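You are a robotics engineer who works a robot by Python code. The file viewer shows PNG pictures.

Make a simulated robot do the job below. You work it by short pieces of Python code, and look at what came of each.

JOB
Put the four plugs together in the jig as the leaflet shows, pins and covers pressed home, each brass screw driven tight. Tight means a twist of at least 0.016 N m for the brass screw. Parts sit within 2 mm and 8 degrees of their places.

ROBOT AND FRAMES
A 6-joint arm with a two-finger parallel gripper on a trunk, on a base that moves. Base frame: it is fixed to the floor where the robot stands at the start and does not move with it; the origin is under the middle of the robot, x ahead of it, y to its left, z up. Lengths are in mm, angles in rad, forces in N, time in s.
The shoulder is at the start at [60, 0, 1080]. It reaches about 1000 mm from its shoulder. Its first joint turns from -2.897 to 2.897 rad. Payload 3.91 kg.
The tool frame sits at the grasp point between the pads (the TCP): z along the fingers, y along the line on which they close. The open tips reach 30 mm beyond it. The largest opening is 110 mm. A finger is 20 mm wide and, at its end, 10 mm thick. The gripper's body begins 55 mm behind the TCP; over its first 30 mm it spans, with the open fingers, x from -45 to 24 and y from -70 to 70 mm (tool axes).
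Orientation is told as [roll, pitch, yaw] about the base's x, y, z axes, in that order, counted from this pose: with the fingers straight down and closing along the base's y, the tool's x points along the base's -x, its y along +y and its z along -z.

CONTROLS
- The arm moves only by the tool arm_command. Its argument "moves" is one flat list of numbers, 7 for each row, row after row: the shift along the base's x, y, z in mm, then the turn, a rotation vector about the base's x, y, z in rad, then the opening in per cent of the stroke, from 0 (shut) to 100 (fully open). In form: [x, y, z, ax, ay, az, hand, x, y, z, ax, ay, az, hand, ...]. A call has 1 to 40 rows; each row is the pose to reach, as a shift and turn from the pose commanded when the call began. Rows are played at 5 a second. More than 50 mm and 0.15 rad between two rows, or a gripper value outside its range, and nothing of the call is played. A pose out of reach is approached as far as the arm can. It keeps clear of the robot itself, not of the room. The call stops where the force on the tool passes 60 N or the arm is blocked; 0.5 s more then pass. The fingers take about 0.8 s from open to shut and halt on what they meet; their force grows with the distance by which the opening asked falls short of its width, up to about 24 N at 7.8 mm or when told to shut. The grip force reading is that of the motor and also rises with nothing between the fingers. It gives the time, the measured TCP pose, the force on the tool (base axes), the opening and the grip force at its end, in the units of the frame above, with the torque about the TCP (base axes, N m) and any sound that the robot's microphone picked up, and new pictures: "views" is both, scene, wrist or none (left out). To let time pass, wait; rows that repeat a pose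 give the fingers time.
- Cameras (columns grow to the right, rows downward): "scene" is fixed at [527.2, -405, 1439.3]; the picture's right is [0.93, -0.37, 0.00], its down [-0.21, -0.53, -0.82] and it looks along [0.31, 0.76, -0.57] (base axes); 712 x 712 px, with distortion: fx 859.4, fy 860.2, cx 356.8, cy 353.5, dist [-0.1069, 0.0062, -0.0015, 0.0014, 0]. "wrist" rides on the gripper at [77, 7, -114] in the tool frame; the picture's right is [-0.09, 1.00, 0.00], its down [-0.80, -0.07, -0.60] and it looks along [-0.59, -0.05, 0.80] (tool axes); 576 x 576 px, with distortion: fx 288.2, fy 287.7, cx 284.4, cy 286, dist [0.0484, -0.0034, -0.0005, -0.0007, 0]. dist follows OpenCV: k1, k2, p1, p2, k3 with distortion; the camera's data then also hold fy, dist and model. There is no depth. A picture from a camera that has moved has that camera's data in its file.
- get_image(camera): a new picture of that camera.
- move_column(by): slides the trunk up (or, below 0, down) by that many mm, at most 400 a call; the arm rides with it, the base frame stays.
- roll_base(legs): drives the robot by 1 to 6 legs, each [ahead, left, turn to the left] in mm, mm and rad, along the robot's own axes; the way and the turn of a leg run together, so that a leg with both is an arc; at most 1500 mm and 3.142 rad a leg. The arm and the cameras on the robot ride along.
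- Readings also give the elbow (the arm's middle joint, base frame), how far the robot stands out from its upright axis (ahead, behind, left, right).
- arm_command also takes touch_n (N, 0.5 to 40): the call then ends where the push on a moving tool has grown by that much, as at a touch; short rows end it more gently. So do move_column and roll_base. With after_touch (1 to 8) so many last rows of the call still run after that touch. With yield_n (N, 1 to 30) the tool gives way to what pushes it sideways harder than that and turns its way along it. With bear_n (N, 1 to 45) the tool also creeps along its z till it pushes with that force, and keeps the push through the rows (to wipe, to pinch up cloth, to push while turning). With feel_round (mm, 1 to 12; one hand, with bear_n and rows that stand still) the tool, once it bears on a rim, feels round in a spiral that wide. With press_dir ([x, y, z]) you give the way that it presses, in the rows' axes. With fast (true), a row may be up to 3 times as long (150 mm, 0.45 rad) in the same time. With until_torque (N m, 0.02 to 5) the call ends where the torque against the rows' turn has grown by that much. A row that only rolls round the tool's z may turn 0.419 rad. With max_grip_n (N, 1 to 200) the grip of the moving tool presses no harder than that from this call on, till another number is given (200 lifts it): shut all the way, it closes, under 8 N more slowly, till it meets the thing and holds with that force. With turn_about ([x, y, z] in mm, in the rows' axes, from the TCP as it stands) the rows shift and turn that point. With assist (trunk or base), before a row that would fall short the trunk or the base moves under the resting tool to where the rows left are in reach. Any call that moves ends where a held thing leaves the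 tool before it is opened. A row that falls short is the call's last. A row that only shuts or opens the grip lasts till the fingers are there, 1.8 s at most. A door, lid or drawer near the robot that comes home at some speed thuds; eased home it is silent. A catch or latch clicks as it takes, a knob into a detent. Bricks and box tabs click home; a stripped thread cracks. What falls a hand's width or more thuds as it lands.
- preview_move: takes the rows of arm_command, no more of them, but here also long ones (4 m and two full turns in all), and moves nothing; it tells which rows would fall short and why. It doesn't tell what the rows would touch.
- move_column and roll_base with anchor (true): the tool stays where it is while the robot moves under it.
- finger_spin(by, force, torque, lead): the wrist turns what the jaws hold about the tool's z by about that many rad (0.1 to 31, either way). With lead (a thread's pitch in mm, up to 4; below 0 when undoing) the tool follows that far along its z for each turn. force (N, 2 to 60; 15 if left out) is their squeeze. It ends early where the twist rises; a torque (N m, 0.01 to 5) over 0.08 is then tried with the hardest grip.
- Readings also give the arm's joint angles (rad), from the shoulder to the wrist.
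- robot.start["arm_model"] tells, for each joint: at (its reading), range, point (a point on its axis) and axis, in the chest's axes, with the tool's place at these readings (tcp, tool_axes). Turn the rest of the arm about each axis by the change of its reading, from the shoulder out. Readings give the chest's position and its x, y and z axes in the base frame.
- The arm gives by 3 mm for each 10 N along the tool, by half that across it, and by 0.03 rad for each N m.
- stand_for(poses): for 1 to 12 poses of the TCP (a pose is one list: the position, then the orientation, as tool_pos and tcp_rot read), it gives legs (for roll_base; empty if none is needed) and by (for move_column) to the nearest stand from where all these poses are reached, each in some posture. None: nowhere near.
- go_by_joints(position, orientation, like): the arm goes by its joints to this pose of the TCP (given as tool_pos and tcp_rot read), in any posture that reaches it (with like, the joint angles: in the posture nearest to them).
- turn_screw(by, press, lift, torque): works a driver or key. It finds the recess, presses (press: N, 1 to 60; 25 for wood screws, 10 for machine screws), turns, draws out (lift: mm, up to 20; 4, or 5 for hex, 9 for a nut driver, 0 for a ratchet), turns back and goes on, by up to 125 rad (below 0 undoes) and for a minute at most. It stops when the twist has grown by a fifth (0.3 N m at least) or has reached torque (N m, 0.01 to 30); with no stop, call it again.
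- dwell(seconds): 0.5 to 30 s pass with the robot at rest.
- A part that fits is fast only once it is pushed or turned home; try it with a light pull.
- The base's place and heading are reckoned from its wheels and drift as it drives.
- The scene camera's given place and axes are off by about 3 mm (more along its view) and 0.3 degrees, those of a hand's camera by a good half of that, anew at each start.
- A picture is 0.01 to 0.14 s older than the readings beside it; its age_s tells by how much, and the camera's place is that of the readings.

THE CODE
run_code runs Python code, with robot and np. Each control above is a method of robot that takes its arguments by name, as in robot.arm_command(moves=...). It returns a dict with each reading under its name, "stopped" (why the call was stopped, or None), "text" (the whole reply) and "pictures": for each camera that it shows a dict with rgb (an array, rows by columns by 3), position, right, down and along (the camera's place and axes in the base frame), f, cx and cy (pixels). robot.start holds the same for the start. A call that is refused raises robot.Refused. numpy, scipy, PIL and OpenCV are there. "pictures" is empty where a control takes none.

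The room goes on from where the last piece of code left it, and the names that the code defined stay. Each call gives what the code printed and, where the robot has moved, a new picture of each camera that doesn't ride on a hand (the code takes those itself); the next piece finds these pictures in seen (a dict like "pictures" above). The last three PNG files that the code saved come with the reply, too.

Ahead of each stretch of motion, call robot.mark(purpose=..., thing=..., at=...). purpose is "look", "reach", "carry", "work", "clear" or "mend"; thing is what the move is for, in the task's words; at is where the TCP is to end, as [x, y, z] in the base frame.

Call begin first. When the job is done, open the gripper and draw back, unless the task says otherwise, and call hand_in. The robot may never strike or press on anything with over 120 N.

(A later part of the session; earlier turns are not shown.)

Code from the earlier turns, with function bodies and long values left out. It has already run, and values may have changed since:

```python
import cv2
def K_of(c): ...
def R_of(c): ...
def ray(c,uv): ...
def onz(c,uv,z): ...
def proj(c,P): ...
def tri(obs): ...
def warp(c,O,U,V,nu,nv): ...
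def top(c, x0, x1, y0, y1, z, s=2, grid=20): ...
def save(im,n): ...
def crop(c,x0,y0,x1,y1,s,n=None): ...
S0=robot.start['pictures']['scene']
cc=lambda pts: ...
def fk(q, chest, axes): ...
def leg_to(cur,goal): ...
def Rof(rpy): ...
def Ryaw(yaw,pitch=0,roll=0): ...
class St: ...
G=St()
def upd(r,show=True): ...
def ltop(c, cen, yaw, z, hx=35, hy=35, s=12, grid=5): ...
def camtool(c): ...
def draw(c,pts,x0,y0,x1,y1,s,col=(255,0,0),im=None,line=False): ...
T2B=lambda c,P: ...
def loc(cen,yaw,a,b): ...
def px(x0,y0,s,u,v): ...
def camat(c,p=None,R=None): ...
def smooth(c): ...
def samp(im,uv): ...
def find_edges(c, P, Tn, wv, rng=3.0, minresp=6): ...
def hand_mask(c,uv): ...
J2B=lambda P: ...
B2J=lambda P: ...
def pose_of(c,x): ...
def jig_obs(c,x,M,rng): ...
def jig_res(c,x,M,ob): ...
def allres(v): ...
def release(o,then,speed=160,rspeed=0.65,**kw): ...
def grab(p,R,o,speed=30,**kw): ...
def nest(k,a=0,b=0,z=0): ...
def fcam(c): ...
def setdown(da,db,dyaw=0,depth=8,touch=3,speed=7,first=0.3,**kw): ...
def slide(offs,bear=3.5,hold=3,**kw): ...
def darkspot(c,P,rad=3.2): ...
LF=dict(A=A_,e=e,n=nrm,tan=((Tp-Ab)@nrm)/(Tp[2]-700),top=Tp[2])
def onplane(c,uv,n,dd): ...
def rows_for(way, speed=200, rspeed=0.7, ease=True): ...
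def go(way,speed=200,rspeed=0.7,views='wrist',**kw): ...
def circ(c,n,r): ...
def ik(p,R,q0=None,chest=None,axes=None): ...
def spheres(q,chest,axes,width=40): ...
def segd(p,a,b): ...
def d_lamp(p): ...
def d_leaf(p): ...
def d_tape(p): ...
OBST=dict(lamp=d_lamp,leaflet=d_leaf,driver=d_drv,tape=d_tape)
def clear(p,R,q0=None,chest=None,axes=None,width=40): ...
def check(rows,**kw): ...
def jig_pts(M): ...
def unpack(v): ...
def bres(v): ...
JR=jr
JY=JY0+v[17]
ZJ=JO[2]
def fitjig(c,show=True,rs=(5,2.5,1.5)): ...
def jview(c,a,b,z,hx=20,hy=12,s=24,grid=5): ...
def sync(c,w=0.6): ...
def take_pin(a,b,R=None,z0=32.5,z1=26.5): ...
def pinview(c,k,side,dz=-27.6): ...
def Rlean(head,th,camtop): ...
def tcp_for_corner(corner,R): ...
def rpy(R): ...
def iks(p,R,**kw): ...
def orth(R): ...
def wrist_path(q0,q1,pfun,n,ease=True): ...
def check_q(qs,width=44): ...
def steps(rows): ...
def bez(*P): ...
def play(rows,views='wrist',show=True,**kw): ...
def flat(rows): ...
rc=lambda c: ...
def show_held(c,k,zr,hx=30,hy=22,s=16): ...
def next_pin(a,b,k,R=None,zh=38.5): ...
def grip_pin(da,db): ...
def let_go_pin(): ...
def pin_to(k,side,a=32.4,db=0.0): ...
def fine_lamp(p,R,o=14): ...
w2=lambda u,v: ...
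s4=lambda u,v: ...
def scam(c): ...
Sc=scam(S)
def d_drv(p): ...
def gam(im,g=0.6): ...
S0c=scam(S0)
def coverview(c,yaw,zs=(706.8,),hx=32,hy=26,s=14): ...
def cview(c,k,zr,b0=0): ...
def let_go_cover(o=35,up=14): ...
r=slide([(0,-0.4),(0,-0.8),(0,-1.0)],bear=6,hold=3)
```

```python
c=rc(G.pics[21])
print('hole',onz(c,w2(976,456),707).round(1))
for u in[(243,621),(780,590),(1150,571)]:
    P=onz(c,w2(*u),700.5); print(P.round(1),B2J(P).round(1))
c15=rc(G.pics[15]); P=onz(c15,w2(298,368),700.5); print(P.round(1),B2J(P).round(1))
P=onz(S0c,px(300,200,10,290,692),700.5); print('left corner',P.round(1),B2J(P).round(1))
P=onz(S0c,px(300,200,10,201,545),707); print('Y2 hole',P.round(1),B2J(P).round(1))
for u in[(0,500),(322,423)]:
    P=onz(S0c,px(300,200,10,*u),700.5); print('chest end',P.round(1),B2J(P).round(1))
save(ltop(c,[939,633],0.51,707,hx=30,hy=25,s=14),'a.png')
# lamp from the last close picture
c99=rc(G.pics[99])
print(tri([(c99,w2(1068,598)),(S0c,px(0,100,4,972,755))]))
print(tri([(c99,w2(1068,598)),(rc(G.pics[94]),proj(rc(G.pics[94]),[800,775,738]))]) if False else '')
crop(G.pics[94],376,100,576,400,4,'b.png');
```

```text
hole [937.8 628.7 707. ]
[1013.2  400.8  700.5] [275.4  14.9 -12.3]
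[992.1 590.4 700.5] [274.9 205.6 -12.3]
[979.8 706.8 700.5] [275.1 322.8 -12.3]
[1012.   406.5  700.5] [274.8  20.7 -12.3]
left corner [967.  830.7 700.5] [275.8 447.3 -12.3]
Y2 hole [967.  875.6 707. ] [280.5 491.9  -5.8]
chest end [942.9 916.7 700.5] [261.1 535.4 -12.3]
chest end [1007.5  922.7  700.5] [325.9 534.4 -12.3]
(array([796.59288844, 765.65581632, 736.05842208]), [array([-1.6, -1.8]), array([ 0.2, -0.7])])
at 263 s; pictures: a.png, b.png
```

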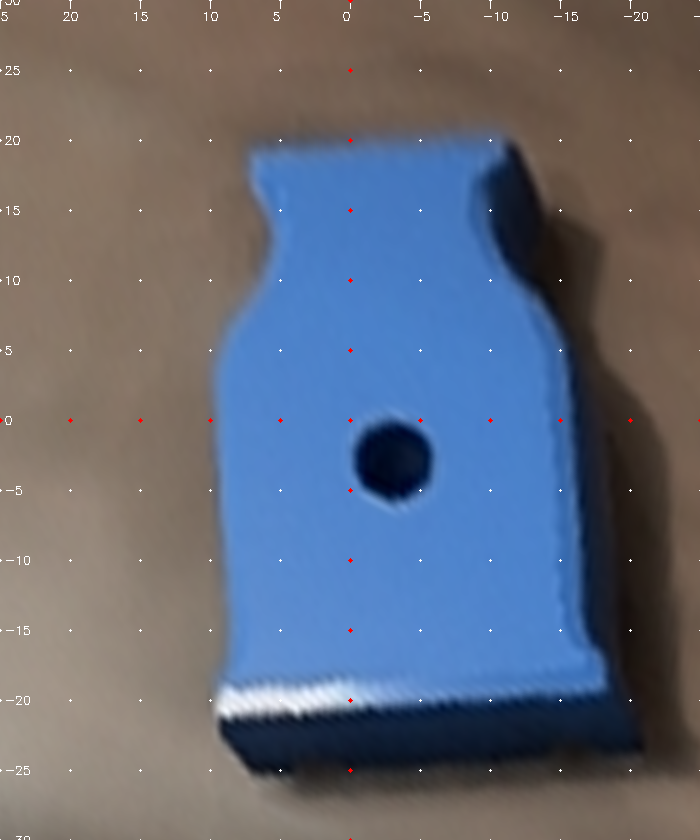

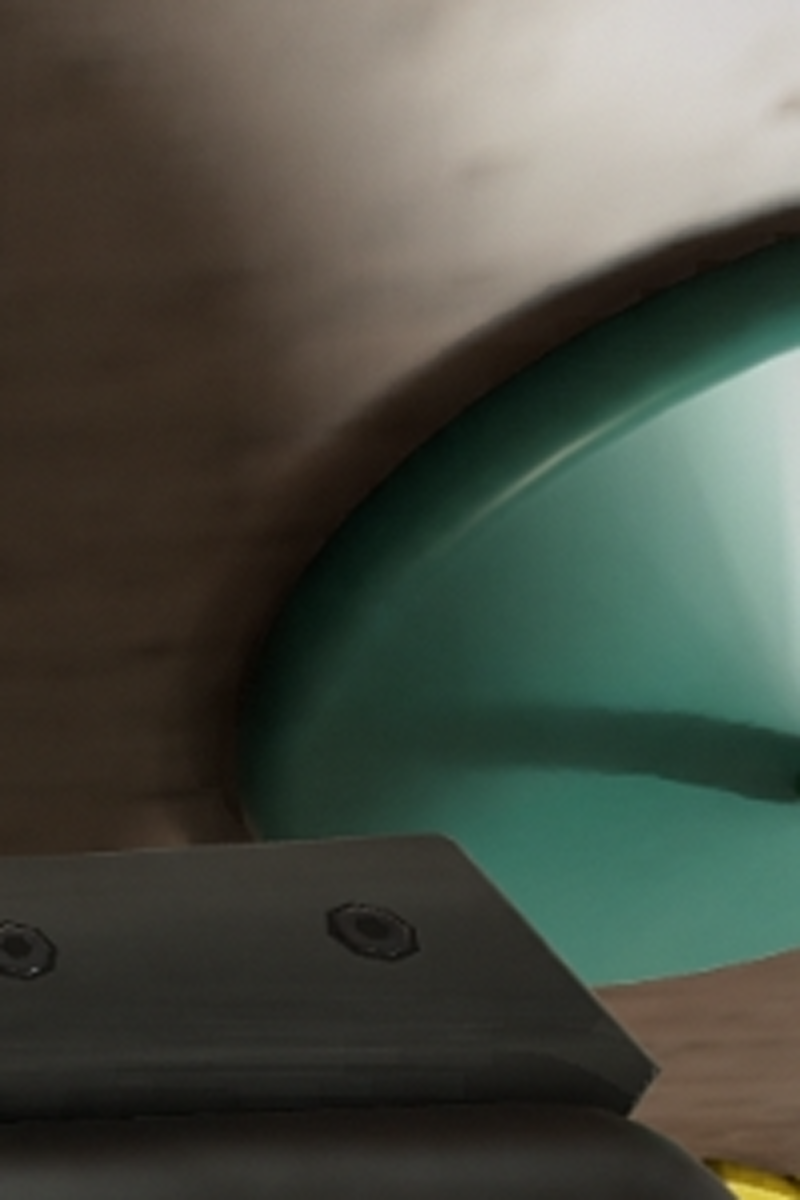

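```python
LAMP=np.array([797.,772.])
LF['A']=J2B([275,20,700.5-ZJ])
def d_leaf(p):
    up=LF['n']*LF['tan']+[0,0,1];Ln=np.linalg.norm(up);up=up/Ln;v=p-LF['A'];a=v@LF['e'];b=v@up;c_=v@np.cross(LF['e'],up)
    return np.linalg.norm([max(-2-a,0,a-426),max(b-297*Ln,0),c_])-1
OBST['leaflet']=d_leaf
th=np.linspace(0,2*np.pi,60)
im=crop(S0c,140,70,540,420,3).copy()
for r_,z in[(101,887),(64,1028),(70,705)]:
    im=draw(S0c,np.c_[LAMP[0]+r_*np.cos(th),LAMP[1]+r_*np.sin(th),th*0+z],140,70,540,420,3,(255,0,0),im,True)
up=LF['n']*LF['tan']+[0,0,1]
im=draw(S0c,[LF['A'],LF['A']+426*LF['e'],LF['A']+426*LF['e']+296*up,LF['A']+296*up,LF['A']],140,70,540,420,3,(0,0,255),im,True)
save(im,'a.png')
def stand(a,b,head,dz=0):
    P=J2B([a,b,0]); ax=np.array([[np.cos(head),np.sin(head),0],[-np.sin(head),np.cos(head),0],[0,0,1]])
    return dict(chest=[P[0],P[1],1080.4+dz],axes=ax)
Y2=np.array([967,875.6]); yY2=1.25
B2=np.array([938,630.]); yB2=0.55
def pose_lean(h,yaw,pitch,lat=0,z=703.6,al=-1):
    R=Ryaw(yaw,pitch); tip=np.r_[loc(h,yaw,al,lat),z]; return tip-R[:,2]*28,R
print('B2 here',clear(*pose_lean(B2,yB2,0,al=1),width=40)[0])
for st in[(-385,200,0.116,45),(-385,200,0.9,45),(-385,200,0.5,45),(-385,200,0.5,0),(-385,150,0.5,45)]:
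    kw=stand(*st); print(st)
    for pitch in(0,0.15,0.25,0.35,0.5):
        p,R=pose_lean(Y2,yY2,pitch)
        res,q,e=clear(p,R,[-0.5+st[2]-.1,1.3,0,1.1,0,0.8,-0.5],width=40,**kw); print('  ',pitch,res['lamp'],res['leaflet'],res['wall'],np.round(q,2),round(e,1))
```

```text
B2 here {'lamp': (5, 'forearm'), 'leaflet': (12, 'box'), 'driver': (399, 'body'), 'tape': (191, 'body'), 'wall': (90, 'box')}
(-385, 200, 0.116, 45)
   0 (-18, 'forearm') (9, 'body') (27, 'body') [-0.54  1.5   0.    0.77  0.    0.87 -0.6 ] 0.0
   0.15 (-16, 'forearm') (22, 'body') (18, 'body') [-0.56  1.56  0.    0.63 -0.09  1.08 -0.52] 0.0
   0.25 (-24, 'elbow') (28, 'camera') (13, 'body') [-0.58  1.62  0.    0.52 -0.14  1.23 -0.49] 0.0
   0.35 (-31, 'elbow') (27, 'camera') (8, 'body') [-0.6   1.69  0.    0.37 -0.18  1.39 -0.48] 0.0
   0.5 (-38, 'elbow') (32, 'finger') (1, 'body') [-0.62  1.86  0.    0.02 -0.24  1.7  -0.5 ] 0.0
(-385, 200, 0.9, 45)
   0 (-11, 'forearm') (9, 'body') (27, 'body') [ 0.32  1.5   0.    0.77 -0.    0.87 -0.67] 0.0
   0.15 (-7, 'forearm') (22, 'body') (18, 'body') [ 0.28  1.56  0.    0.64 -0.1   1.06 -0.58] 0.0
   0.25 (-15, 'elbow') (28, 'camera') (13, 'body') [ 0.27  1.61  0.    0.54 -0.15  1.2  -0.55] 0.0
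   0.35 (-16, 'elbow') (27, 'camera') (8, 'body') [ 0.25  1.68  0.    0.41 -0.2   1.36 -0.53] 0.0
   0.5 (-19, 'elbow') (32, 'finger') (1, 'body') [ 0.23  1.82  0.    0.11 -0.27  1.64 -0.54] 0.0
(-385, 200, 0.5, 45)
   0 (-12, 'forearm') (9, 'body') (27, 'body') [-0.12  1.49  0.    0.79  0.    0.86 -0.63] 0.0
   0.15 (-9, 'forearm') (22, 'body') (18, 'body') [-0.15  1.55  0.    0.67 -0.1   1.05 -0.55] 0.0
   0.25 (-16, 'elbow') (28, 'camera') (13, 'body') [-0.17  1.6   0.    0.56 -0.15  1.2  -0.52] 0.0
   0.35 (-22, 'elbow') (27, 'camera') (8, 'body') [-0.18  1.67  0.    0.43 -0.19  1.35 -0.5 ] 0.0
   0.5 (-25, 'elbow') (32, 'finger') (1, 'body') [-0.2   1.81  0.    0.14 -0.25  1.63 -0.5 ] 0.0
(-385, 200, 0.5, 0)
   0 (-17, 'forearm') (9, 'body') (27, 'body') [-0.12  1.4   0.    0.85  0.    0.89 -0.63] 0.0
   0.15 (-13, 'forearm') (22, 'body') (18, 'body') [-0.15  1.46  0.    0.73 -0.1   1.08 -0.55] 0.0
   0.25 (-21, 'elbow') (28, 'camera') (13, 'body') [-0.17  1.51  0.    0.63 -0.15  1.22 -0.52] 0.0
   0.35 (-23, 'elbow') (27, 'camera') (8, 'body') [-0.18  1.57  0.    0.51 -0.19  1.36 -0.5 ] 0.0
   0.5 (-23, 'elbow') (32, 'finger') (1, 'body') [-0.2   1.69  0.    0.28 -0.25  1.61 -0.5 ] 0.0
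(-385, 150, 0.5, 45)
   0 (-29, 'forearm') (9, 'body') (27, 'body') [-0.18  1.53  0.    0.68  0.    0.93 -0.57] 0.0
   0.15 (-30, 'forearm') (22, 'body') (18, 'body') [-0.21  1.6   0.    0.52 -0.08  1.14 -0.5 ] 0.0
   0.25 (-42, 'elbow') (28, 'camera') (13, 'body') [-0.22  1.67  0.    0.39 -0.13  1.31 -0.48] 0.0
   0.35 (-47, 'elbow') (27, 'camera') (8, 'body') [-0.24  1.76  0.    0.2  -0.17  1.49 -0.47] 0.0
   0.5 (-56, 'elbow') (27, 'finger') (8, 'body') [-0.26  1.96  0.   -0.21 -0.24  1.8  -0.5 ] 4.7
at 263 s; pictures: a.png
```

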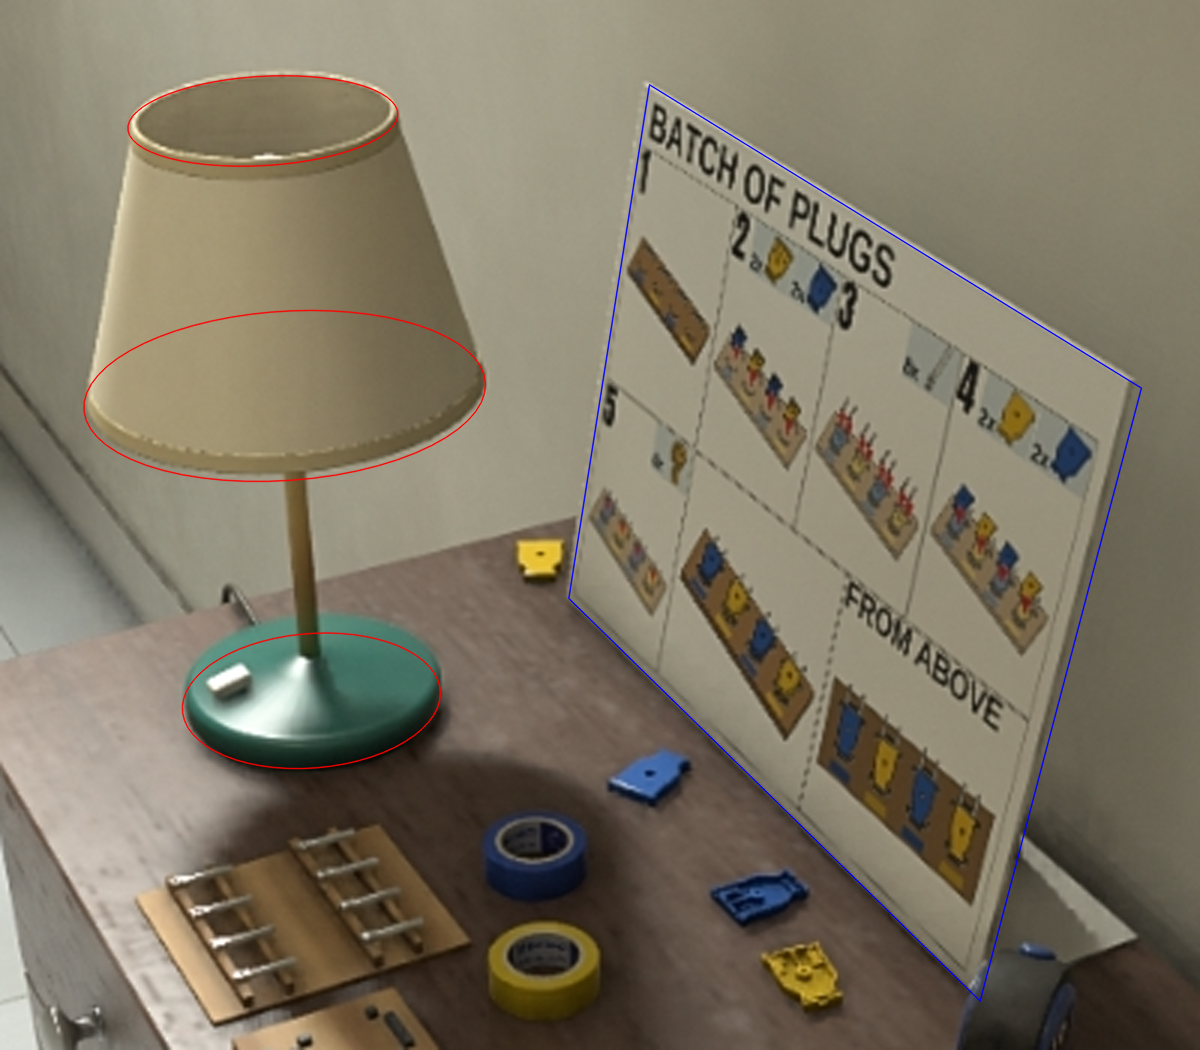

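```python
sc=[robot.get_image(camera='scene')['pictures']['scene'] for i in range(4)]
S2=dict(sc[0]); S2['rgb']=np.mean([s['rgb'] for s in sc],0).round().astype(np.uint8); S2c=scam(S2)
L=G.last
def overlay(c,q,chest,axes,box,s):
    im=gam(crop(c,*box,s),0.7).copy()
    for c_,r_,nm in spheres(q,chest,axes,27):
        if r_<20: continue
        uv=(proj(c,c_)-box[:2]+.5)*s-.5; d=(c_-c['position'])@c['along']
        if uv[0]>-1000: cv2.circle(im,(int(uv[0]),int(uv[1])),int(r_/d*c['f']*s),(255,0,0),1)
    return im
save(overlay(S2c,L['joint angles'],L['chest position'],L['chest axes'],(120,0,420,520),3),'a.png')
print(robot.start['joint angles'],robot.start['chest position'])
save(gam(crop(S0,0,0,712,712,1.5),.7),'b.png')
```

```text
[0.012, 0.529, 0.0, 1.639, 0.0, 0.972, -0.012] [1.1, -1.8, 1080.3]
at 263 s; pictures: a.png, b.png
```

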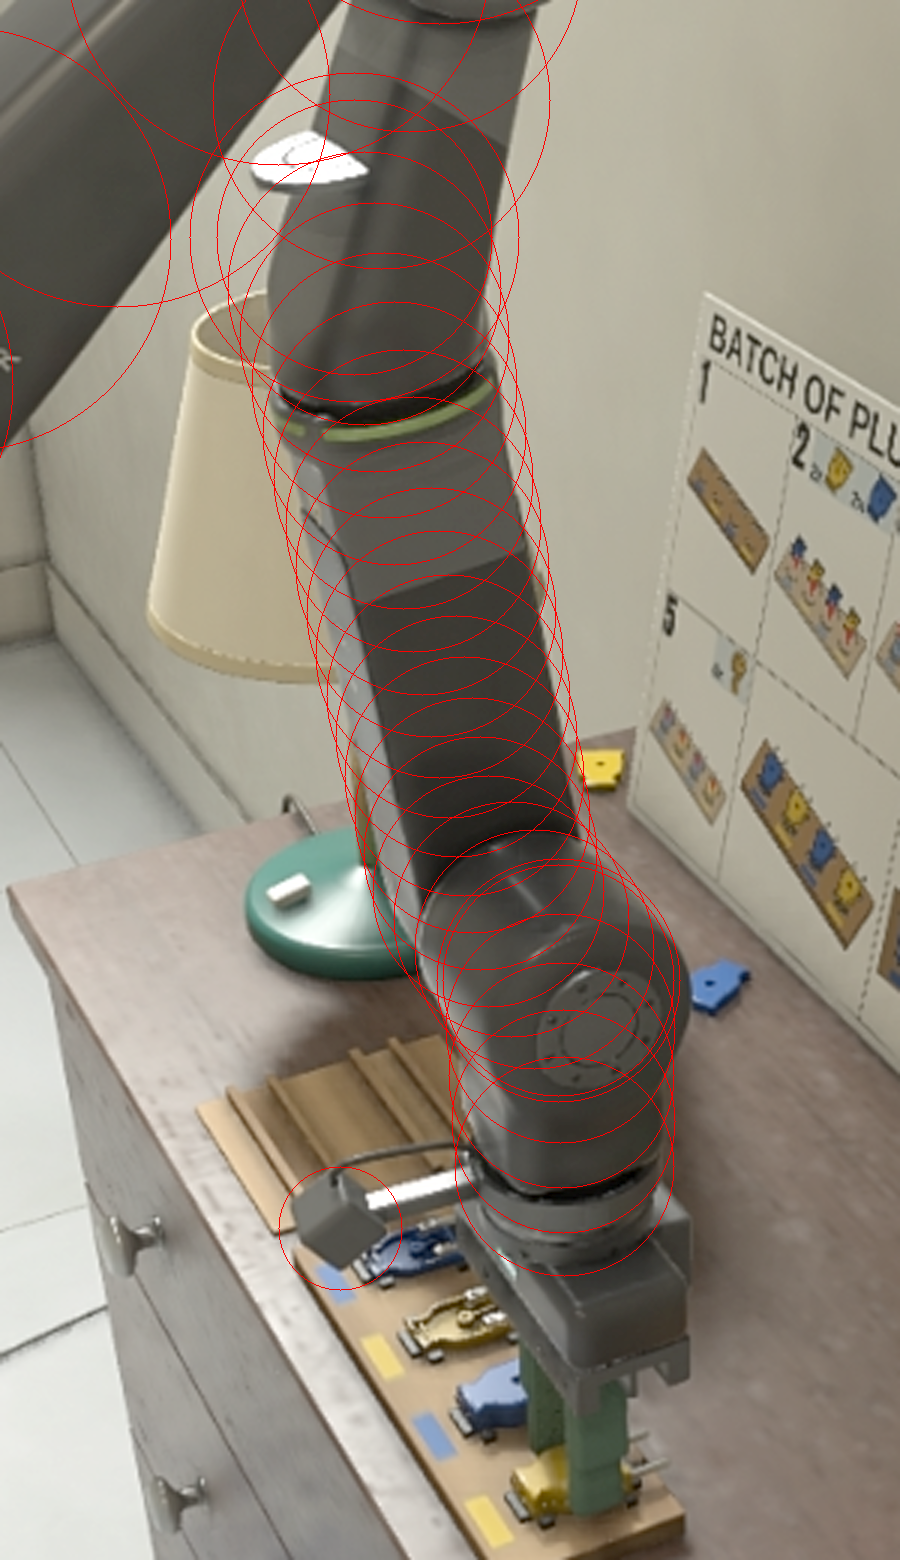

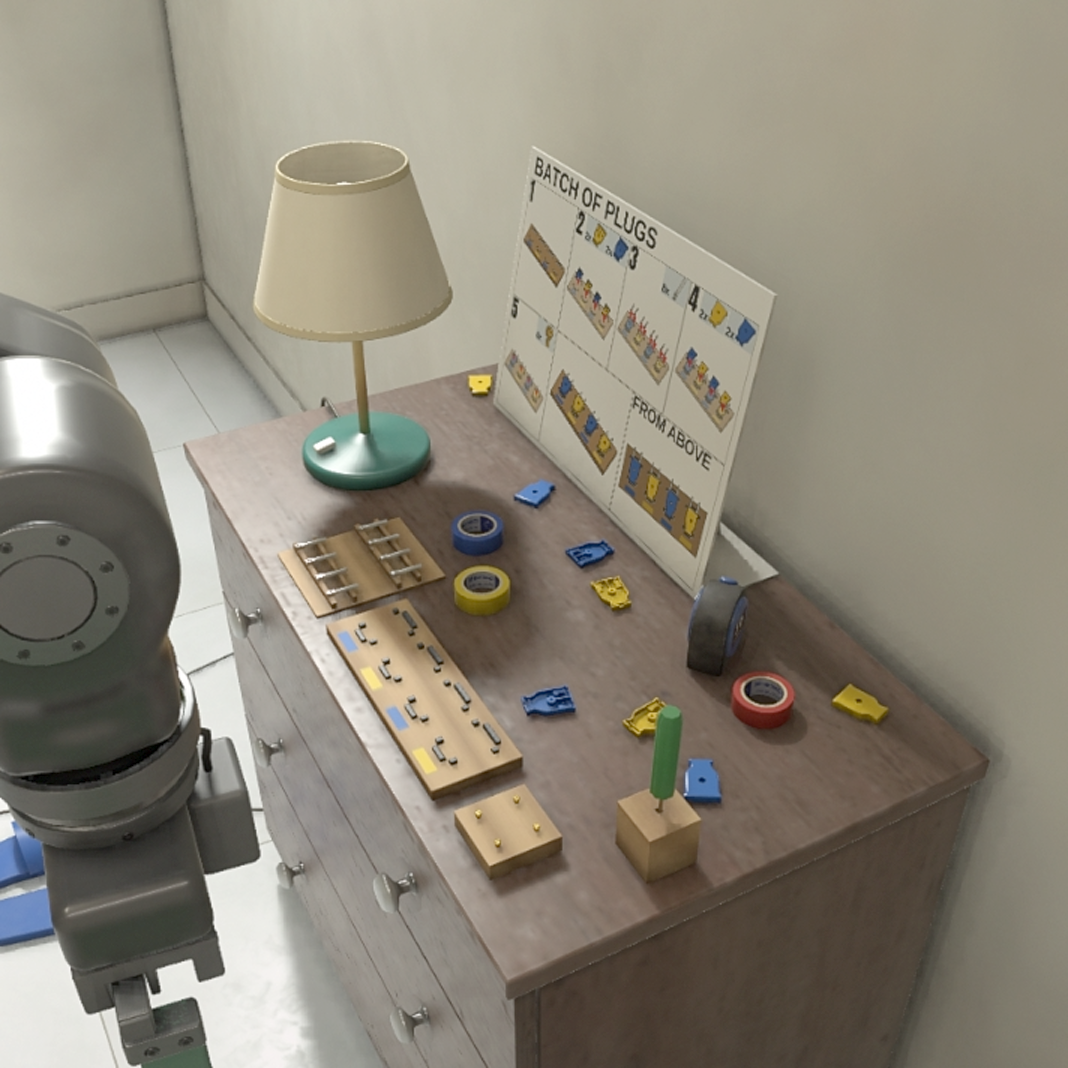

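```python
def ona(c,uv,a):
    d=ray(c,uv); o=np.array(c['position'],float); oa=B2J(o)[0]; return o+d*(a-oa)/(d@JR[:,0])
# drawer front: its foot on the floor
for u in[(712,600),(830,860),(960,1110)]: print('foot',B2J(onz(Sc,px(0,400,4,*u),0)).round(0))
for u in[(495,785),(900,1500)]: print('top edge',B2J(onz(S0c,px(0,100,4,*u),700.5)).round(0))
for af in(-45,):
  for root,head in[((690,40),(632,55)),((748,385),(697,405)),((803,710),(755,730))]:
    P=ona(Sc,px(0,400,4,*root),af); H=onz(Sc,px(0,400,4,*head),P[2]); print('knob',B2J(P).round(0),P[2].round(),B2J(H).round(0))
print(robot.start['text'])
```

```text
foot [ -40.  597. -713.]
foot [ -44.  399. -713.]
foot [ -41.  229. -713.]
top edge [-67. 529. -12.]
top edge [-73.  42. -12.]
knob [ -45.  399. -171.] 541.0 [ -70.  401. -171.]
knob [ -45.  396. -369.] 344.0 [ -70.  394. -369.]
knob [ -45.  396. -591.] 121.0 [ -70.  395. -591.]
time: 0.0
tool_pos: [504.8, -71.0, 1025.8]
tcp_rot: [-0.002, 0.002, 0.001]
ft_force: [-0.2, 0.8, 0.7]
torque: [0.01, 0.02, 0.02]
width: 110.2
grip_force: 0.1
joint angles: [0.012, 0.529, 0.0, 1.639, 0.0, 0.972, -0.012]
elbow: [232.1, -1.8, 1475.8]
trunk travel left (down, up): [-495.0, 45.0]
robot x, y, heading: [-3.3, -0.8, -0.003]
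stands out: [549.0, 280.0, 280.0, 280.0]
chest position: [1.1, -1.8, 1080.3]
chest axes: [[1.0, 0.0, -0.001], [0.0, 1.0, 0.0001], [0.001, -0.0001, 1.0]]
at 263 s; pictures: none, as the robot has not moved
```

```python
def spheres(q,chest,axes,width=40):
    pts,ax,t,R=fk(q,chest,axes);out=[]
    w6=pts[5];wc=w6+ax[5]*65
    def cap(a,b,r,nm,n=8):
        for s in np.linspace(0,1,n): out.append((a+(b-a)*s,r,nm))
    cap(pts[1],pts[3],60,'upper',16);cap(pts[3],pts[4],44,'elbow',6);cap(pts[4],wc,38,'forearm',20);cap(w6,wc,43,'wrist',4)
    cap(w6,t+R@[0,0,-125],39,'flange',6)
    for x in(-24,0,24):
        for y in np.linspace(-56,56,7):
            for z in(-55,-82,-110): out.append((t+R@[x,y,z],2,'body'))
    for y in(-25,25):
        for z in(-70,-112): out.append((t+R@[-46,y,z],2,'box'))
    out.append((t+R@[84,7,-122],22,'camera'));out.append((t+R@[55,7,-132],14,'camera'))
    for y in(-1,1):
        for z in(25,0,-30): out.append((t+R@[0,y*(width/2+7),z],12,'finger'))
    return out
def gaps(p,R,q0,kw,width=40,keys=('lamp','leaflet','wall')):
    q,e=ik(np.array(p,float),R,q0,kw['chest'],kw['axes']); S_=spheres(q,kw['chest'],kw['axes'],width); d={}
    for k in keys:
        for c_,r_,nm in S_: d[k,nm]=min(d.get((k,nm),999),float(OBST[k](c_)-r_))
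    return d,q,e
for st in[(-348,215,0.6,45),(-348,215,0.6,0),(-365,220,0.6,45),(-348,215,1.0,45)]:
    kw=stand(*st); print(st)
    for pitch,roll,lat,al in[(0,0,0,-1),(0,0,0,4),(0.08,0,0,4),(0.15,0,0,-1),(0.15,0,0,4),(0.25,0,0,4),(0.1,0,15,4),(0.1,0,-15,4),(0.1,0.07,0,4),(0.1,-0.07,0,4)]:
        R=Ryaw(yY2,pitch,roll); p=np.r_[loc(Y2,yY2,al,lat),703.6]-R[:,2]*28
        d,q,e=gaps(p,R,[-0.5+st[2]-.1,1.3,0,1.1,0,0.8,-0.5],kw,40+2*abs(lat)); print('  ',pitch,roll,lat,al,{k[0][:2]+'-'+k[1]:round(v) for k,v in d.items() if v<30},np.round(q,2))
```

```text
(-348, 215, 0.6, 45)
   0 0 0 -1 {'la-forearm': 9, 'la-camera': 28, 'le-wrist': 15, 'le-flange': 11, 'le-body': 5, 'le-finger': 25, 'wa-body': 27} [-0.02  1.43  0.    0.97  0.    0.74 -0.63]
   0 0 0 4 {'la-forearm': 11, 'le-wrist': 17, 'le-flange': 14, 'le-body': 10, 'le-finger': 30, 'wa-body': 25} [-0.02  1.43  0.    0.96  0.    0.75 -0.63]
   0.08 0 0 4 {'la-forearm': 15, 'le-wrist': 28, 'le-flange': 23, 'le-body': 21, 'wa-body': 20} [-0.04  1.46  0.    0.91 -0.06  0.85 -0.57]
   0.15 0 0 -1 {'la-elbow': 30, 'la-forearm': 16, 'le-flange': 27, 'le-body': 23, 'wa-body': 18} [-0.05  1.48  0.    0.87 -0.11  0.92 -0.53]
   0.15 0 0 4 {'la-elbow': 28, 'la-forearm': 18, 'le-body': 27, 'wa-body': 16} [-0.05  1.48  0.    0.85 -0.1   0.94 -0.53]
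   0.25 0 0 4 {'la-elbow': 18, 'la-forearm': 19, 'le-camera': 27, 'wa-wrist': 21, 'wa-flange': 25, 'wa-body': 11} [-0.07  1.52  0.    0.77 -0.15  1.07 -0.49]
   0.1 0 15 4 {'la-forearm': 19, 'la-camera': 23, 'le-body': 23} [-0.06  1.45  0.    0.93 -0.07  0.84 -0.54]
   0.1 0 -15 4 {'la-elbow': 28, 'la-forearm': 13, 'le-wrist': 22, 'le-flange': 17, 'le-body': 23, 'le-camera': 19, 'wa-wrist': 21, 'wa-flange': 25, 'wa-body': 6, 'wa-box': 25, 'wa-finger': 22} [-0.03  1.48  0.    0.85 -0.07  0.9  -0.58]
   0.1 0.07 0 4 {'la-elbow': 28, 'la-forearm': 15, 'le-wrist': 21, 'le-flange': 19, 'le-body': 23, 'le-camera': 23, 'wa-wrist': 20, 'wa-flange': 24, 'wa-body': 11, 'wa-box': 29} [-0.02  1.48  0.    0.83 -0.    0.95 -0.62]
   0.1 -0.07 0 4 {'la-forearm': 16, 'la-camera': 26, 'le-body': 22, 'wa-body': 27} [-0.06  1.45  0.    0.95 -0.16  0.79 -0.47]
(-348, 215, 0.6, 0)
   0 0 0 -1 {'la-forearm': 3, 'la-camera': 28, 'le-wrist': 15, 'le-flange': 11, 'le-body': 5, 'le-finger': 25, 'wa-body': 27} [-0.02  1.34  0.    1.02  0.    0.78 -0.63]
   0 0 0 4 {'la-forearm': 5, 'le-wrist': 17, 'le-flange': 14, 'le-body': 10, 'le-finger': 30, 'wa-body': 25} [-0.02  1.35  0.    1.01  0.    0.79 -0.63]
   0.08 0 0 4 {'la-elbow': 29, 'la-forearm': 9, 'le-wrist': 28, 'le-flange': 23, 'le-body': 21, 'wa-body': 20} [-0.04  1.37  0.    0.96 -0.06  0.88 -0.57]
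   0.15 0 0 -1 {'la-elbow': 23, 'la-forearm': 10, 'le-flange': 27, 'le-body': 23, 'wa-body': 18} [-0.05  1.39  0.    0.92 -0.1   0.96 -0.54]
   0.15 0 0 4 {'la-elbow': 21, 'la-forearm': 12, 'le-body': 27, 'wa-body': 16} [-0.05  1.39  0.    0.91 -0.1   0.97 -0.53]
   0.25 0 0 4 {'la-elbow': 12, 'la-forearm': 13, 'le-camera': 27, 'wa-wrist': 21, 'wa-flange': 25, 'wa-body': 11} [-0.07  1.44  0.    0.82 -0.15  1.1  -0.49]
   0.1 0 15 4 {'la-forearm': 14, 'la-camera': 23, 'le-body': 23} [-0.06  1.36  0.    0.99 -0.07  0.88 -0.54]
   0.1 0 -15 4 {'la-elbow': 21, 'la-forearm': 7, 'le-wrist': 22, 'le-flange': 17, 'le-body': 23, 'le-camera': 19, 'wa-wrist': 21, 'wa-flange': 25, 'wa-body': 6, 'wa-box': 25, 'wa-finger': 22} [-0.03  1.39  0.    0.9  -0.07  0.93 -0.58]
   0.1 0.07 0 4 {'la-elbow': 22, 'la-forearm': 9, 'le-wrist': 21, 'le-flange': 19, 'le-body': 23, 'le-camera': 23, 'wa-wrist': 20, 'wa-flange': 24, 'wa-body': 11, 'wa-box': 29} [-0.02  1.39  0.    0.88 -0.    0.99 -0.62]
   0.1 -0.07 0 4 {'la-forearm': 11, 'la-camera': 26, 'le-body': 22, 'wa-body': 27} [-0.06  1.36  0.    1.   -0.15  0.83 -0.48]
(-365, 220, 0.6, 45)
   0 0 0 -1 {'la-forearm': 5, 'la-camera': 28, 'le-wrist': 15, 'le-flange': 11, 'le-body': 5, 'le-finger': 25, 'wa-body': 27} [ 0.    1.45  0.    0.92  0.    0.78 -0.65]
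   0 0 0 4 {'la-forearm': 7, 'le-wrist': 17, 'le-flange': 14, 'le-body': 10, 'le-finger': 30, 'wa-body': 25} [-0.    1.45  0.    0.9   0.    0.79 -0.65]
   0.08 0 0 4 {'la-elbow': 28, 'la-forearm': 11, 'le-wrist': 28, 'le-flange': 23, 'le-body': 21, 'wa-body': 20} [-0.02  1.48  0.    0.84 -0.06  0.89 -0.59]
   0.15 0 0 -1 {'la-elbow': 22, 'la-forearm': 11, 'le-flange': 27, 'le-body': 23, 'wa-body': 18} [-0.03  1.5   0.    0.81 -0.11  0.96 -0.55]
   0.15 0 0 4 {'la-elbow': 21, 'la-forearm': 13, 'le-body': 27, 'wa-body': 16} [-0.03  1.51  0.    0.79 -0.1   0.98 -0.55]
   0.25 0 0 4 {'la-elbow': 11, 'la-forearm': 14, 'le-camera': 27, 'wa-wrist': 21, 'wa-flange': 25, 'wa-body': 11} [-0.05  1.55  0.    0.7  -0.16  1.11 -0.51]
   0.1 0 15 4 {'la-forearm': 16, 'la-camera': 23, 'le-body': 23} [-0.04  1.47  0.    0.87 -0.07  0.88 -0.56]
   0.1 0 -15 4 {'la-elbow': 20, 'la-forearm': 8, 'le-wrist': 22, 'le-flange': 17, 'le-body': 23, 'le-camera': 19, 'wa-wrist': 21, 'wa-flange': 25, 'wa-body': 6, 'wa-box': 25, 'wa-finger': 22} [-0.01  1.5   0.    0.78 -0.07  0.94 -0.6 ]
   0.1 0.07 0 4 {'la-elbow': 20, 'la-forearm': 9, 'le-wrist': 21, 'le-flange': 19, 'le-body': 23, 'le-camera': 23, 'wa-wrist': 20, 'wa-flange': 24, 'wa-body': 11, 'wa-box': 29} [-0.    1.51  0.    0.76 -0.    1.   -0.64]
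   0.1 -0.07 0 4 {'la-forearm': 13, 'la-camera': 26, 'le-body': 22, 'wa-body': 27} [-0.04  1.47  0.    0.89 -0.16  0.83 -0.5 ]
(-348, 215, 1.0, 45)
   0 0 0 -1 {'la-forearm': 10, 'la-camera': 28, 'le-wrist': 15, 'le-flange': 11, 'le-body': 5, 'le-finger': 25, 'wa-body': 27} [ 0.42  1.44  0.    0.94 -0.    0.76 -0.67]
   0 0 0 4 {'la-forearm': 12, 'le-wrist': 17, 'le-flange': 14, 'le-body': 10, 'le-finger': 30, 'wa-body': 25} [ 0.41  1.44  0.    0.93 -0.    0.77 -0.66]
   0.08 0 0 4 {'la-forearm': 16, 'le-wrist': 28, 'le-flange': 23, 'le-body': 21, 'wa-body': 20} [ 0.4   1.47  0.    0.88 -0.06  0.86 -0.6 ]
   0.15 0 0 -1 {'la-elbow': 27, 'la-forearm': 17, 'le-flange': 27, 'le-body': 23, 'wa-body': 18} [ 0.39  1.49  0.    0.84 -0.11  0.94 -0.57]
   0.15 0 0 4 {'la-elbow': 26, 'la-forearm': 18, 'le-body': 27, 'wa-body': 16} [ 0.38  1.49  0.    0.82 -0.11  0.95 -0.56]
   0.25 0 0 4 {'la-elbow': 17, 'la-forearm': 20, 'le-camera': 27, 'wa-wrist': 21, 'wa-flange': 25, 'wa-body': 11} [ 0.36  1.53  0.    0.74 -0.16  1.08 -0.52]
   0.1 0 15 4 {'la-forearm': 20, 'la-camera': 23, 'le-body': 23} [ 0.37  1.46  0.    0.91 -0.08  0.86 -0.57]
   0.1 0 -15 4 {'la-elbow': 24, 'la-forearm': 13, 'le-wrist': 22, 'le-flange': 17, 'le-body': 23, 'le-camera': 19, 'wa-wrist': 21, 'wa-flange': 25, 'wa-body': 6, 'wa-box': 25, 'wa-finger': 22} [ 0.41  1.49  0.    0.81 -0.08  0.92 -0.61]
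   0.1 0.07 0 4 {'la-elbow': 25, 'la-forearm': 14, 'le-wrist': 21, 'le-flange': 19, 'le-body': 23, 'le-camera': 23, 'wa-wrist': 20, 'wa-flange': 24, 'wa-body': 11, 'wa-box': 29} [ 0.41  1.49  0.    0.8  -0.01  0.97 -0.65]
   0.1 -0.07 0 4 {'la-forearm': 18, 'la-camera': 26, 'le-body': 22, 'wa-body': 27} [ 0.37  1.46  0.    0.92 -0.16  0.81 -0.51]
at 263 s; pictures: none, as the robot has not moved
```

```python
def ikq(p,R,kw,head):
    sh=np.array(kw['chest'][:2])+60*np.array([np.cos(head),np.sin(head)]); d=p[:2]-sh; j1=head-np.arctan2(d[1],d[0])-.15
    yaw=rpy(R)[2]; j7=(-(yaw-head)-j1+np.pi)%(2*np.pi)-np.pi
    return [j1,1.1,0,1.7,0,0.35,j7]
def sh(d,m=30): return {k[0][:2]+'-'+k[1]:round(v) for k,v in d.items() if v<m}
head=0.7
for dz in(45,0,-60,-120):
    kw=stand(-352,215,head,dz); print('dz',dz)
    T=[]
    for pt in(0,-0.06,-0.12):
        R=Ryaw(yB2,pt); T.append(('B2 %.2f'%pt,np.r_[loc(B2,yB2,-1,0),703.6]-R[:,2]*28,R))
    for pt in(0,-0.06,-0.12): T.append(('n3 flip %.2f'%pt,nest(3,3,0,38),Ryaw(JY+np.pi,pt)))
    T.append(('n2 .15',nest(2,9,0,38),Ryaw(JY,.15)))
    T+=[('screw n3',nest(3,3,0,46),Ryaw(JY)),('drv n3',nest(3,3,0,130),Ryaw(JY)),('screw pick',J2B([-26,-130,35]),Ryaw(JY))]
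    for nm,p,R in T:
        d,q,e=gaps(p,R,ikq(p,R,kw,head),kw); print('  ',nm,sh(d),np.round(q,2))
```

```text
dz 45
   B2 0.00 {'la-forearm': 16, 'la-wrist': 15, 'le-body': 18, 'le-box': 14, 'le-finger': 27} [ 0.46  1.32  0.    1.35 -0.    0.47 -0.31]
   B2 -0.06 {'la-forearm': 16, 'la-wrist': 12, 'le-body': 22, 'le-box': 20, 'le-finger': 27} [ 0.47  1.31  0.    1.38  0.05  0.39 -0.37]
   B2 -0.12 {'la-forearm': 16, 'la-wrist': 11, 'le-body': 27, 'le-box': 25, 'le-finger': 27} [ 0.48  1.31  0.    1.41  0.12  0.32 -0.45]
   n3 flip 0.00 {} [ 0.82  1.23  0.    1.91  0.11 -0.01  2.8 ]
   n3 flip -0.06 {} [ 0.82  1.24  0.    1.93 -0.18  0.04  3.1 ]
   n3 flip -0.12 {} [ 0.81  1.24  0.    1.91 -0.23  0.11  3.16]
   n2 .15 {} [ 0.94  1.23  0.    1.81 -0.22  0.24 -0.14]
   screw n3 {} [ 0.82  1.21  0.    1.94  0.04 -0.01 -0.27]
   drv n3 {} [ 0.82  0.97  0.    2.03 -0.    0.15 -0.22]
   screw pick {} [ 1.39  1.25  0.    1.56 -0.    0.34 -0.8 ]
dz 0
   B2 0.00 {'la-forearm': 14, 'la-wrist': 15, 'le-body': 18, 'le-box': 14, 'le-finger': 27} [ 0.46  1.23  0.    1.4  -0.    0.52 -0.31]
   B2 -0.06 {'la-forearm': 14, 'la-wrist': 12, 'le-body': 22, 'le-box': 20, 'le-finger': 27} [ 0.47  1.21  0.    1.43  0.04  0.44 -0.36]
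   B2 -0.12 {'la-forearm': 14, 'la-wrist': 10, 'le-body': 27, 'le-box': 25, 'le-finger': 27} [ 0.48  1.21  0.    1.46  0.11  0.37 -0.43]
   n3 flip 0.00 {} [ 0.82  1.11  0.    1.99 -0.01  0.05  2.93]
   n3 flip -0.06 {} [ 0.81  1.11  0.    1.98 -0.12  0.12  3.04]
   n3 flip -0.12 {} [ 0.81  1.11  0.    1.94 -0.13  0.21  3.05]
   n2 .15 {} [ 0.94  1.12  0.    1.85 -0.17  0.32 -0.19]
   screw n3 {} [ 0.82  1.08  0.    2.   -0.01  0.06 -0.22]
   drv n3 {} [ 0.82  0.83  0.    2.05 -0.    0.27 -0.23]
   screw pick {} [ 1.39  1.14  0.    1.6  -0.    0.4  -0.8 ]
dz -60
   B2 0.00 {'la-forearm': 10, 'la-wrist': 15, 'le-body': 18, 'le-box': 14, 'le-finger': 27} [ 0.46  1.1   0.    1.44 -0.    0.6  -0.31]
   B2 -0.06 {'la-forearm': 11, 'la-wrist': 11, 'le-body': 22, 'le-box': 20, 'le-finger': 27} [ 0.47  1.09  0.    1.48  0.04  0.53 -0.35]
   B2 -0.12 {'la-forearm': 11, 'la-wrist': 9, 'le-body': 27, 'le-box': 25, 'le-finger': 27} [ 0.48  1.07  0.    1.51  0.09  0.45 -0.41]
   n3 flip 0.00 {} [ 0.82  0.93  0.    2.03 -0.    0.18  2.92]
   n3 flip -0.06 {} [ 0.81  0.93  0.    2.01 -0.05  0.26  2.97]
   n3 flip -0.12 {} [ 0.81  0.94  0.    1.98 -0.08  0.34  3.  ]
   n2 .15 {} [ 0.94  0.96  0.    1.89 -0.12  0.44 -0.24]
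   screw n3 {} [ 0.82  0.9   0.    2.04 -0.    0.2  -0.23]
   drv n3 {} [ 0.82  0.65  0.    2.05 -0.    0.45 -0.23]
   screw pick {} [ 1.39  1.01  0.    1.64 -0.    0.5  -0.8 ]
dz -120
   B2 0.00 {'la-forearm': 5, 'la-wrist': 15, 'le-body': 18, 'le-box': 14, 'le-finger': 27} [ 0.46  0.98  0.    1.46 -0.    0.71 -0.31]
   B2 -0.06 {'la-forearm': 7, 'la-wrist': 11, 'le-body': 22, 'le-box': 20, 'le-finger': 27} [ 0.47  0.96  0.    1.5   0.03  0.63 -0.35]
   B2 -0.12 {'la-forearm': 8, 'la-wrist': 9, 'le-body': 27, 'le-box': 25, 'le-finger': 27} [ 0.48  0.95  0.    1.53  0.07  0.55 -0.39]
   n3 flip 0.00 {} [ 0.82  0.74  0.    2.05 -0.    0.35  2.91]
   n3 flip -0.06 {} [ 0.81  0.75  0.    2.02 -0.03  0.42  2.95]
   n3 flip -0.12 {} [ 0.81  0.76  0.    2.   -0.05  0.5   2.98]
   n2 .15 {} [ 0.94  0.8   0.    1.9  -0.09  0.59 -0.27]
   screw n3 {} [ 0.82  0.72  0.    2.05 -0.    0.37 -0.23]
   drv n3 {} [ 0.82  0.48  0.    2.02 -0.    0.64 -0.23]
   screw pick {} [ 1.39  0.87  0.    1.65 -0.    0.62 -0.8 ]
at 263 s; pictures: none, as the robot has not moved
```

```python
L=G.last
for dz in(0,45):
    kw=dict(chest=np.array(L['chest position'])+[0,0,dz],axes=L['chest axes']); print('dz',dz)
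    for pt,roll,lat,al in[(0,0,0,-1),(-0.06,0,0,-1),(-0.1,0,0,-1),(-0.1,0,-12,-1),(-0.15,0,-12,-1),(-0.15,0,-20,-1),(-0.1,0.05,0,-1),(-0.1,0,-12,-4),(-0.2,0,-20,-3)]:
        R=Ryaw(yB2,pt,roll); p=np.r_[loc(B2,yB2,al,lat),703.6]-R[:,2]*28
        d,q,e=gaps(p,R,ikq(p,R,kw,0.116),kw,40+2*abs(lat)); print('  ',pt,roll,lat,al,sh(d),np.round(q,2))
    for pt in(-0.1,-0.15):
        R=Ryaw(JY+np.pi,pt); p=nest(3,4,-.5,10)-R[:,2]*28; q0=ikq(p,R,kw,0.116); q0[6]=-2.8
        d,q,e=gaps(p,R,q0,kw); print('   n3',pt,np.round(q,2))
```

```text
dz 0
   0 0 0 -1 {'la-forearm': 9, 'la-wrist': 4, 'le-body': 18, 'le-box': 14, 'le-finger': 27} [-0.48  1.33  0.    1.05 -0.    0.77  0.05]
   -0.06 0 0 -1 {'la-forearm': 5, 'la-wrist': 0, 'le-body': 22, 'le-box': 20, 'le-finger': 27} [-0.48  1.31  0.    1.1  -0.    0.67  0.05]
   -0.1 0 0 -1 {'la-forearm': 3, 'la-wrist': -2, 'le-body': 25, 'le-box': 23, 'le-finger': 27} [-0.48  1.3   0.    1.14 -0.01  0.6   0.06]
   -0.1 0 -12 -1 {'la-forearm': 15, 'la-wrist': 10, 'le-body': 20, 'le-box': 18, 'le-finger': 17} [-0.46  1.3   0.    1.14 -0.01  0.6   0.03]
   -0.15 0 -12 -1 {'la-forearm': 14, 'la-wrist': 9, 'le-body': 24, 'le-box': 23, 'le-finger': 17} [-0.46  1.29  0.    1.18 -0.01  0.52  0.04]
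   -0.15 0 -20 -1 {'la-forearm': 21, 'la-wrist': 16, 'le-body': 21, 'le-box': 20, 'le-finger': 11} [-0.45  1.29  0.    1.18 -0.    0.52  0.02]
   -0.1 0.05 0 -1 {'la-forearm': 16, 'la-wrist': 11, 'le-body': 23, 'le-box': 21, 'le-finger': 27} [-0.46  1.3   0.    1.12  0.08  0.62 -0.04]
   -0.1 0 -12 -4 {'la-forearm': 15, 'la-wrist': 10, 'le-body': 23, 'le-box': 21, 'le-finger': 20} [-0.46  1.3   0.    1.15 -0.01  0.6   0.03]
   -0.2 0 -20 -3 {'la-forearm': 21, 'la-wrist': 16, 'le-body': 27, 'le-box': 27, 'le-finger': 12} [-0.45  1.28  0.    1.22 -0.01  0.44  0.02]
   n3 -0.1 [-0.4   1.1   0.    1.81  0.12  0.32 -2.86]
   n3 -0.15 [-0.38  1.11  0.    1.77  0.15  0.4  -2.89]
dz 45
   0 0 0 -1 {'la-forearm': 9, 'la-wrist': 4, 'le-body': 18, 'le-box': 14, 'le-finger': 27} [-0.48  1.42  0.    1.   -0.    0.73  0.05]
   -0.06 0 0 -1 {'la-forearm': 5, 'la-wrist': 0, 'le-body': 22, 'le-box': 20, 'le-finger': 27} [-0.48  1.4   0.    1.05 -0.01  0.63  0.05]
   -0.1 0 0 -1 {'la-forearm': 3, 'la-wrist': -2, 'le-body': 25, 'le-box': 23, 'le-finger': 27} [-0.48  1.39  0.    1.09 -0.01  0.56  0.06]
   -0.1 0 -12 -1 {'la-forearm': 15, 'la-wrist': 10, 'le-body': 20, 'le-box': 18, 'le-finger': 17} [-0.46  1.39  0.    1.09 -0.01  0.56  0.03]
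   -0.15 0 -12 -1 {'la-forearm': 14, 'la-wrist': 9, 'le-body': 24, 'le-box': 23, 'le-finger': 17} [-0.46  1.38  0.    1.13 -0.01  0.48  0.04]
   -0.15 0 -20 -1 {'la-forearm': 21, 'la-wrist': 16, 'le-body': 21, 'le-box': 20, 'le-finger': 11} [-0.45  1.38  0.    1.13 -0.01  0.48  0.02]
   -0.1 0.05 0 -1 {'la-forearm': 16, 'la-wrist': 11, 'le-body': 23, 'le-box': 21, 'le-finger': 27} [-0.46  1.39  0.    1.07  0.09  0.58 -0.04]
   -0.1 0 -12 -4 {'la-forearm': 15, 'la-wrist': 10, 'le-body': 23, 'le-box': 21, 'le-finger': 20} [-0.46  1.39  0.    1.1  -0.01  0.55  0.03]
   -0.2 0 -20 -3 {'la-forearm': 21, 'la-wrist': 16, 'le-body': 27, 'le-box': 27, 'le-finger': 12} [-0.45  1.37  0.    1.18 -0.01  0.39  0.02]
   n3 -0.1 [-0.4   1.22  0.    1.76  0.15  0.26 -2.89]
   n3 -0.15 [-0.38  1.22  0.    1.72  0.17  0.34 -2.92]
at 263 s; pictures: none, as the robot has not moved
```

```python
let_go_cover(); save(cview(G.W,0,13.2-B2J(G.W['fp'])[2]),'b.png')
RB2=Ryaw(yB2,-0.12,0.03)
gB2=np.r_[loc(B2,yB2,-1.5,-13),704.9]-RB2[:,2]*28; hv=gB2+[0,0,22]
robot.mark(purpose='reach',thing='blue cover',at=list(gB2))
rows=rows_for([(np.array([800,385,780.]),Ryaw(0.25,-0.03),62),(np.array([915,560,780.]),RB2,62),(hv+[-4,-8,6],RB2,62,120),(hv,RB2,62,50)],speed=200,rspeed=0.72); ck=check(rows); print(ck,steps(rows))
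print(clear(gB2,RB2,width=62))
assert min(v[0] for k,v in ck.items())>13
r=play(rows)
save(coverview(G.W,yB2,(700.5,706.8),hy=34,s=12),'a.png'); crop(G.W,0,0,576,576,2,'w.png');
```

```text
t 264.6 posJ [  3.4 -54.5  49.6] cmdJ [  1.9 -55.9  50.7] rot [0.003, 0.007, 0.1] F [-0.5, 0.0, 0.3] T [-0.01, -0.01, -0.04] w 34.6 gf 0.1 ['stops so far: 1, the hardest at 102 N'] pic 115
jigfit n 156 med 0.098 dp [ 1.06  1.54 -0.94] drot [0.0069 0.0067 0.0059] tcp in jig [  3.01 -54.4   49.77]
{'lamp': (24, 'wrist', 12), 'leaflet': (21, 'finger', 12), 'driver': (105, 'finger', 0), 'tape': (103, 'finger', 4), 'wall': (96, 'box', 12)} (np.float64(37.1), np.float64(0.059))
({'lamp': (18, 'wrist'), 'leaflet': (18, 'finger'), 'driver': (376, 'camera'), 'tape': (172, 'body'), 'wall': (96, 'box')}, array([-0.4499955 ,  1.29390693,  0.        ,  1.14386396,  0.05082897,
        0.58353457, -0.02716202]), np.float64(1.1368683772161603e-13))
t 268.1 posJ [228.4 237.8  39.7] cmdJ [226.9 236.3  41.9] rot [0.031, -0.11, 0.551] F [0.1, -0.3, 0.6] T [0.01, 0.02, 0.05] w 61.8 gf 0.0 ['stops so far: 1, the hardest at 102 N'] pic 116
at 268 s; pictures: scene, b.png, a.png, w.png
```

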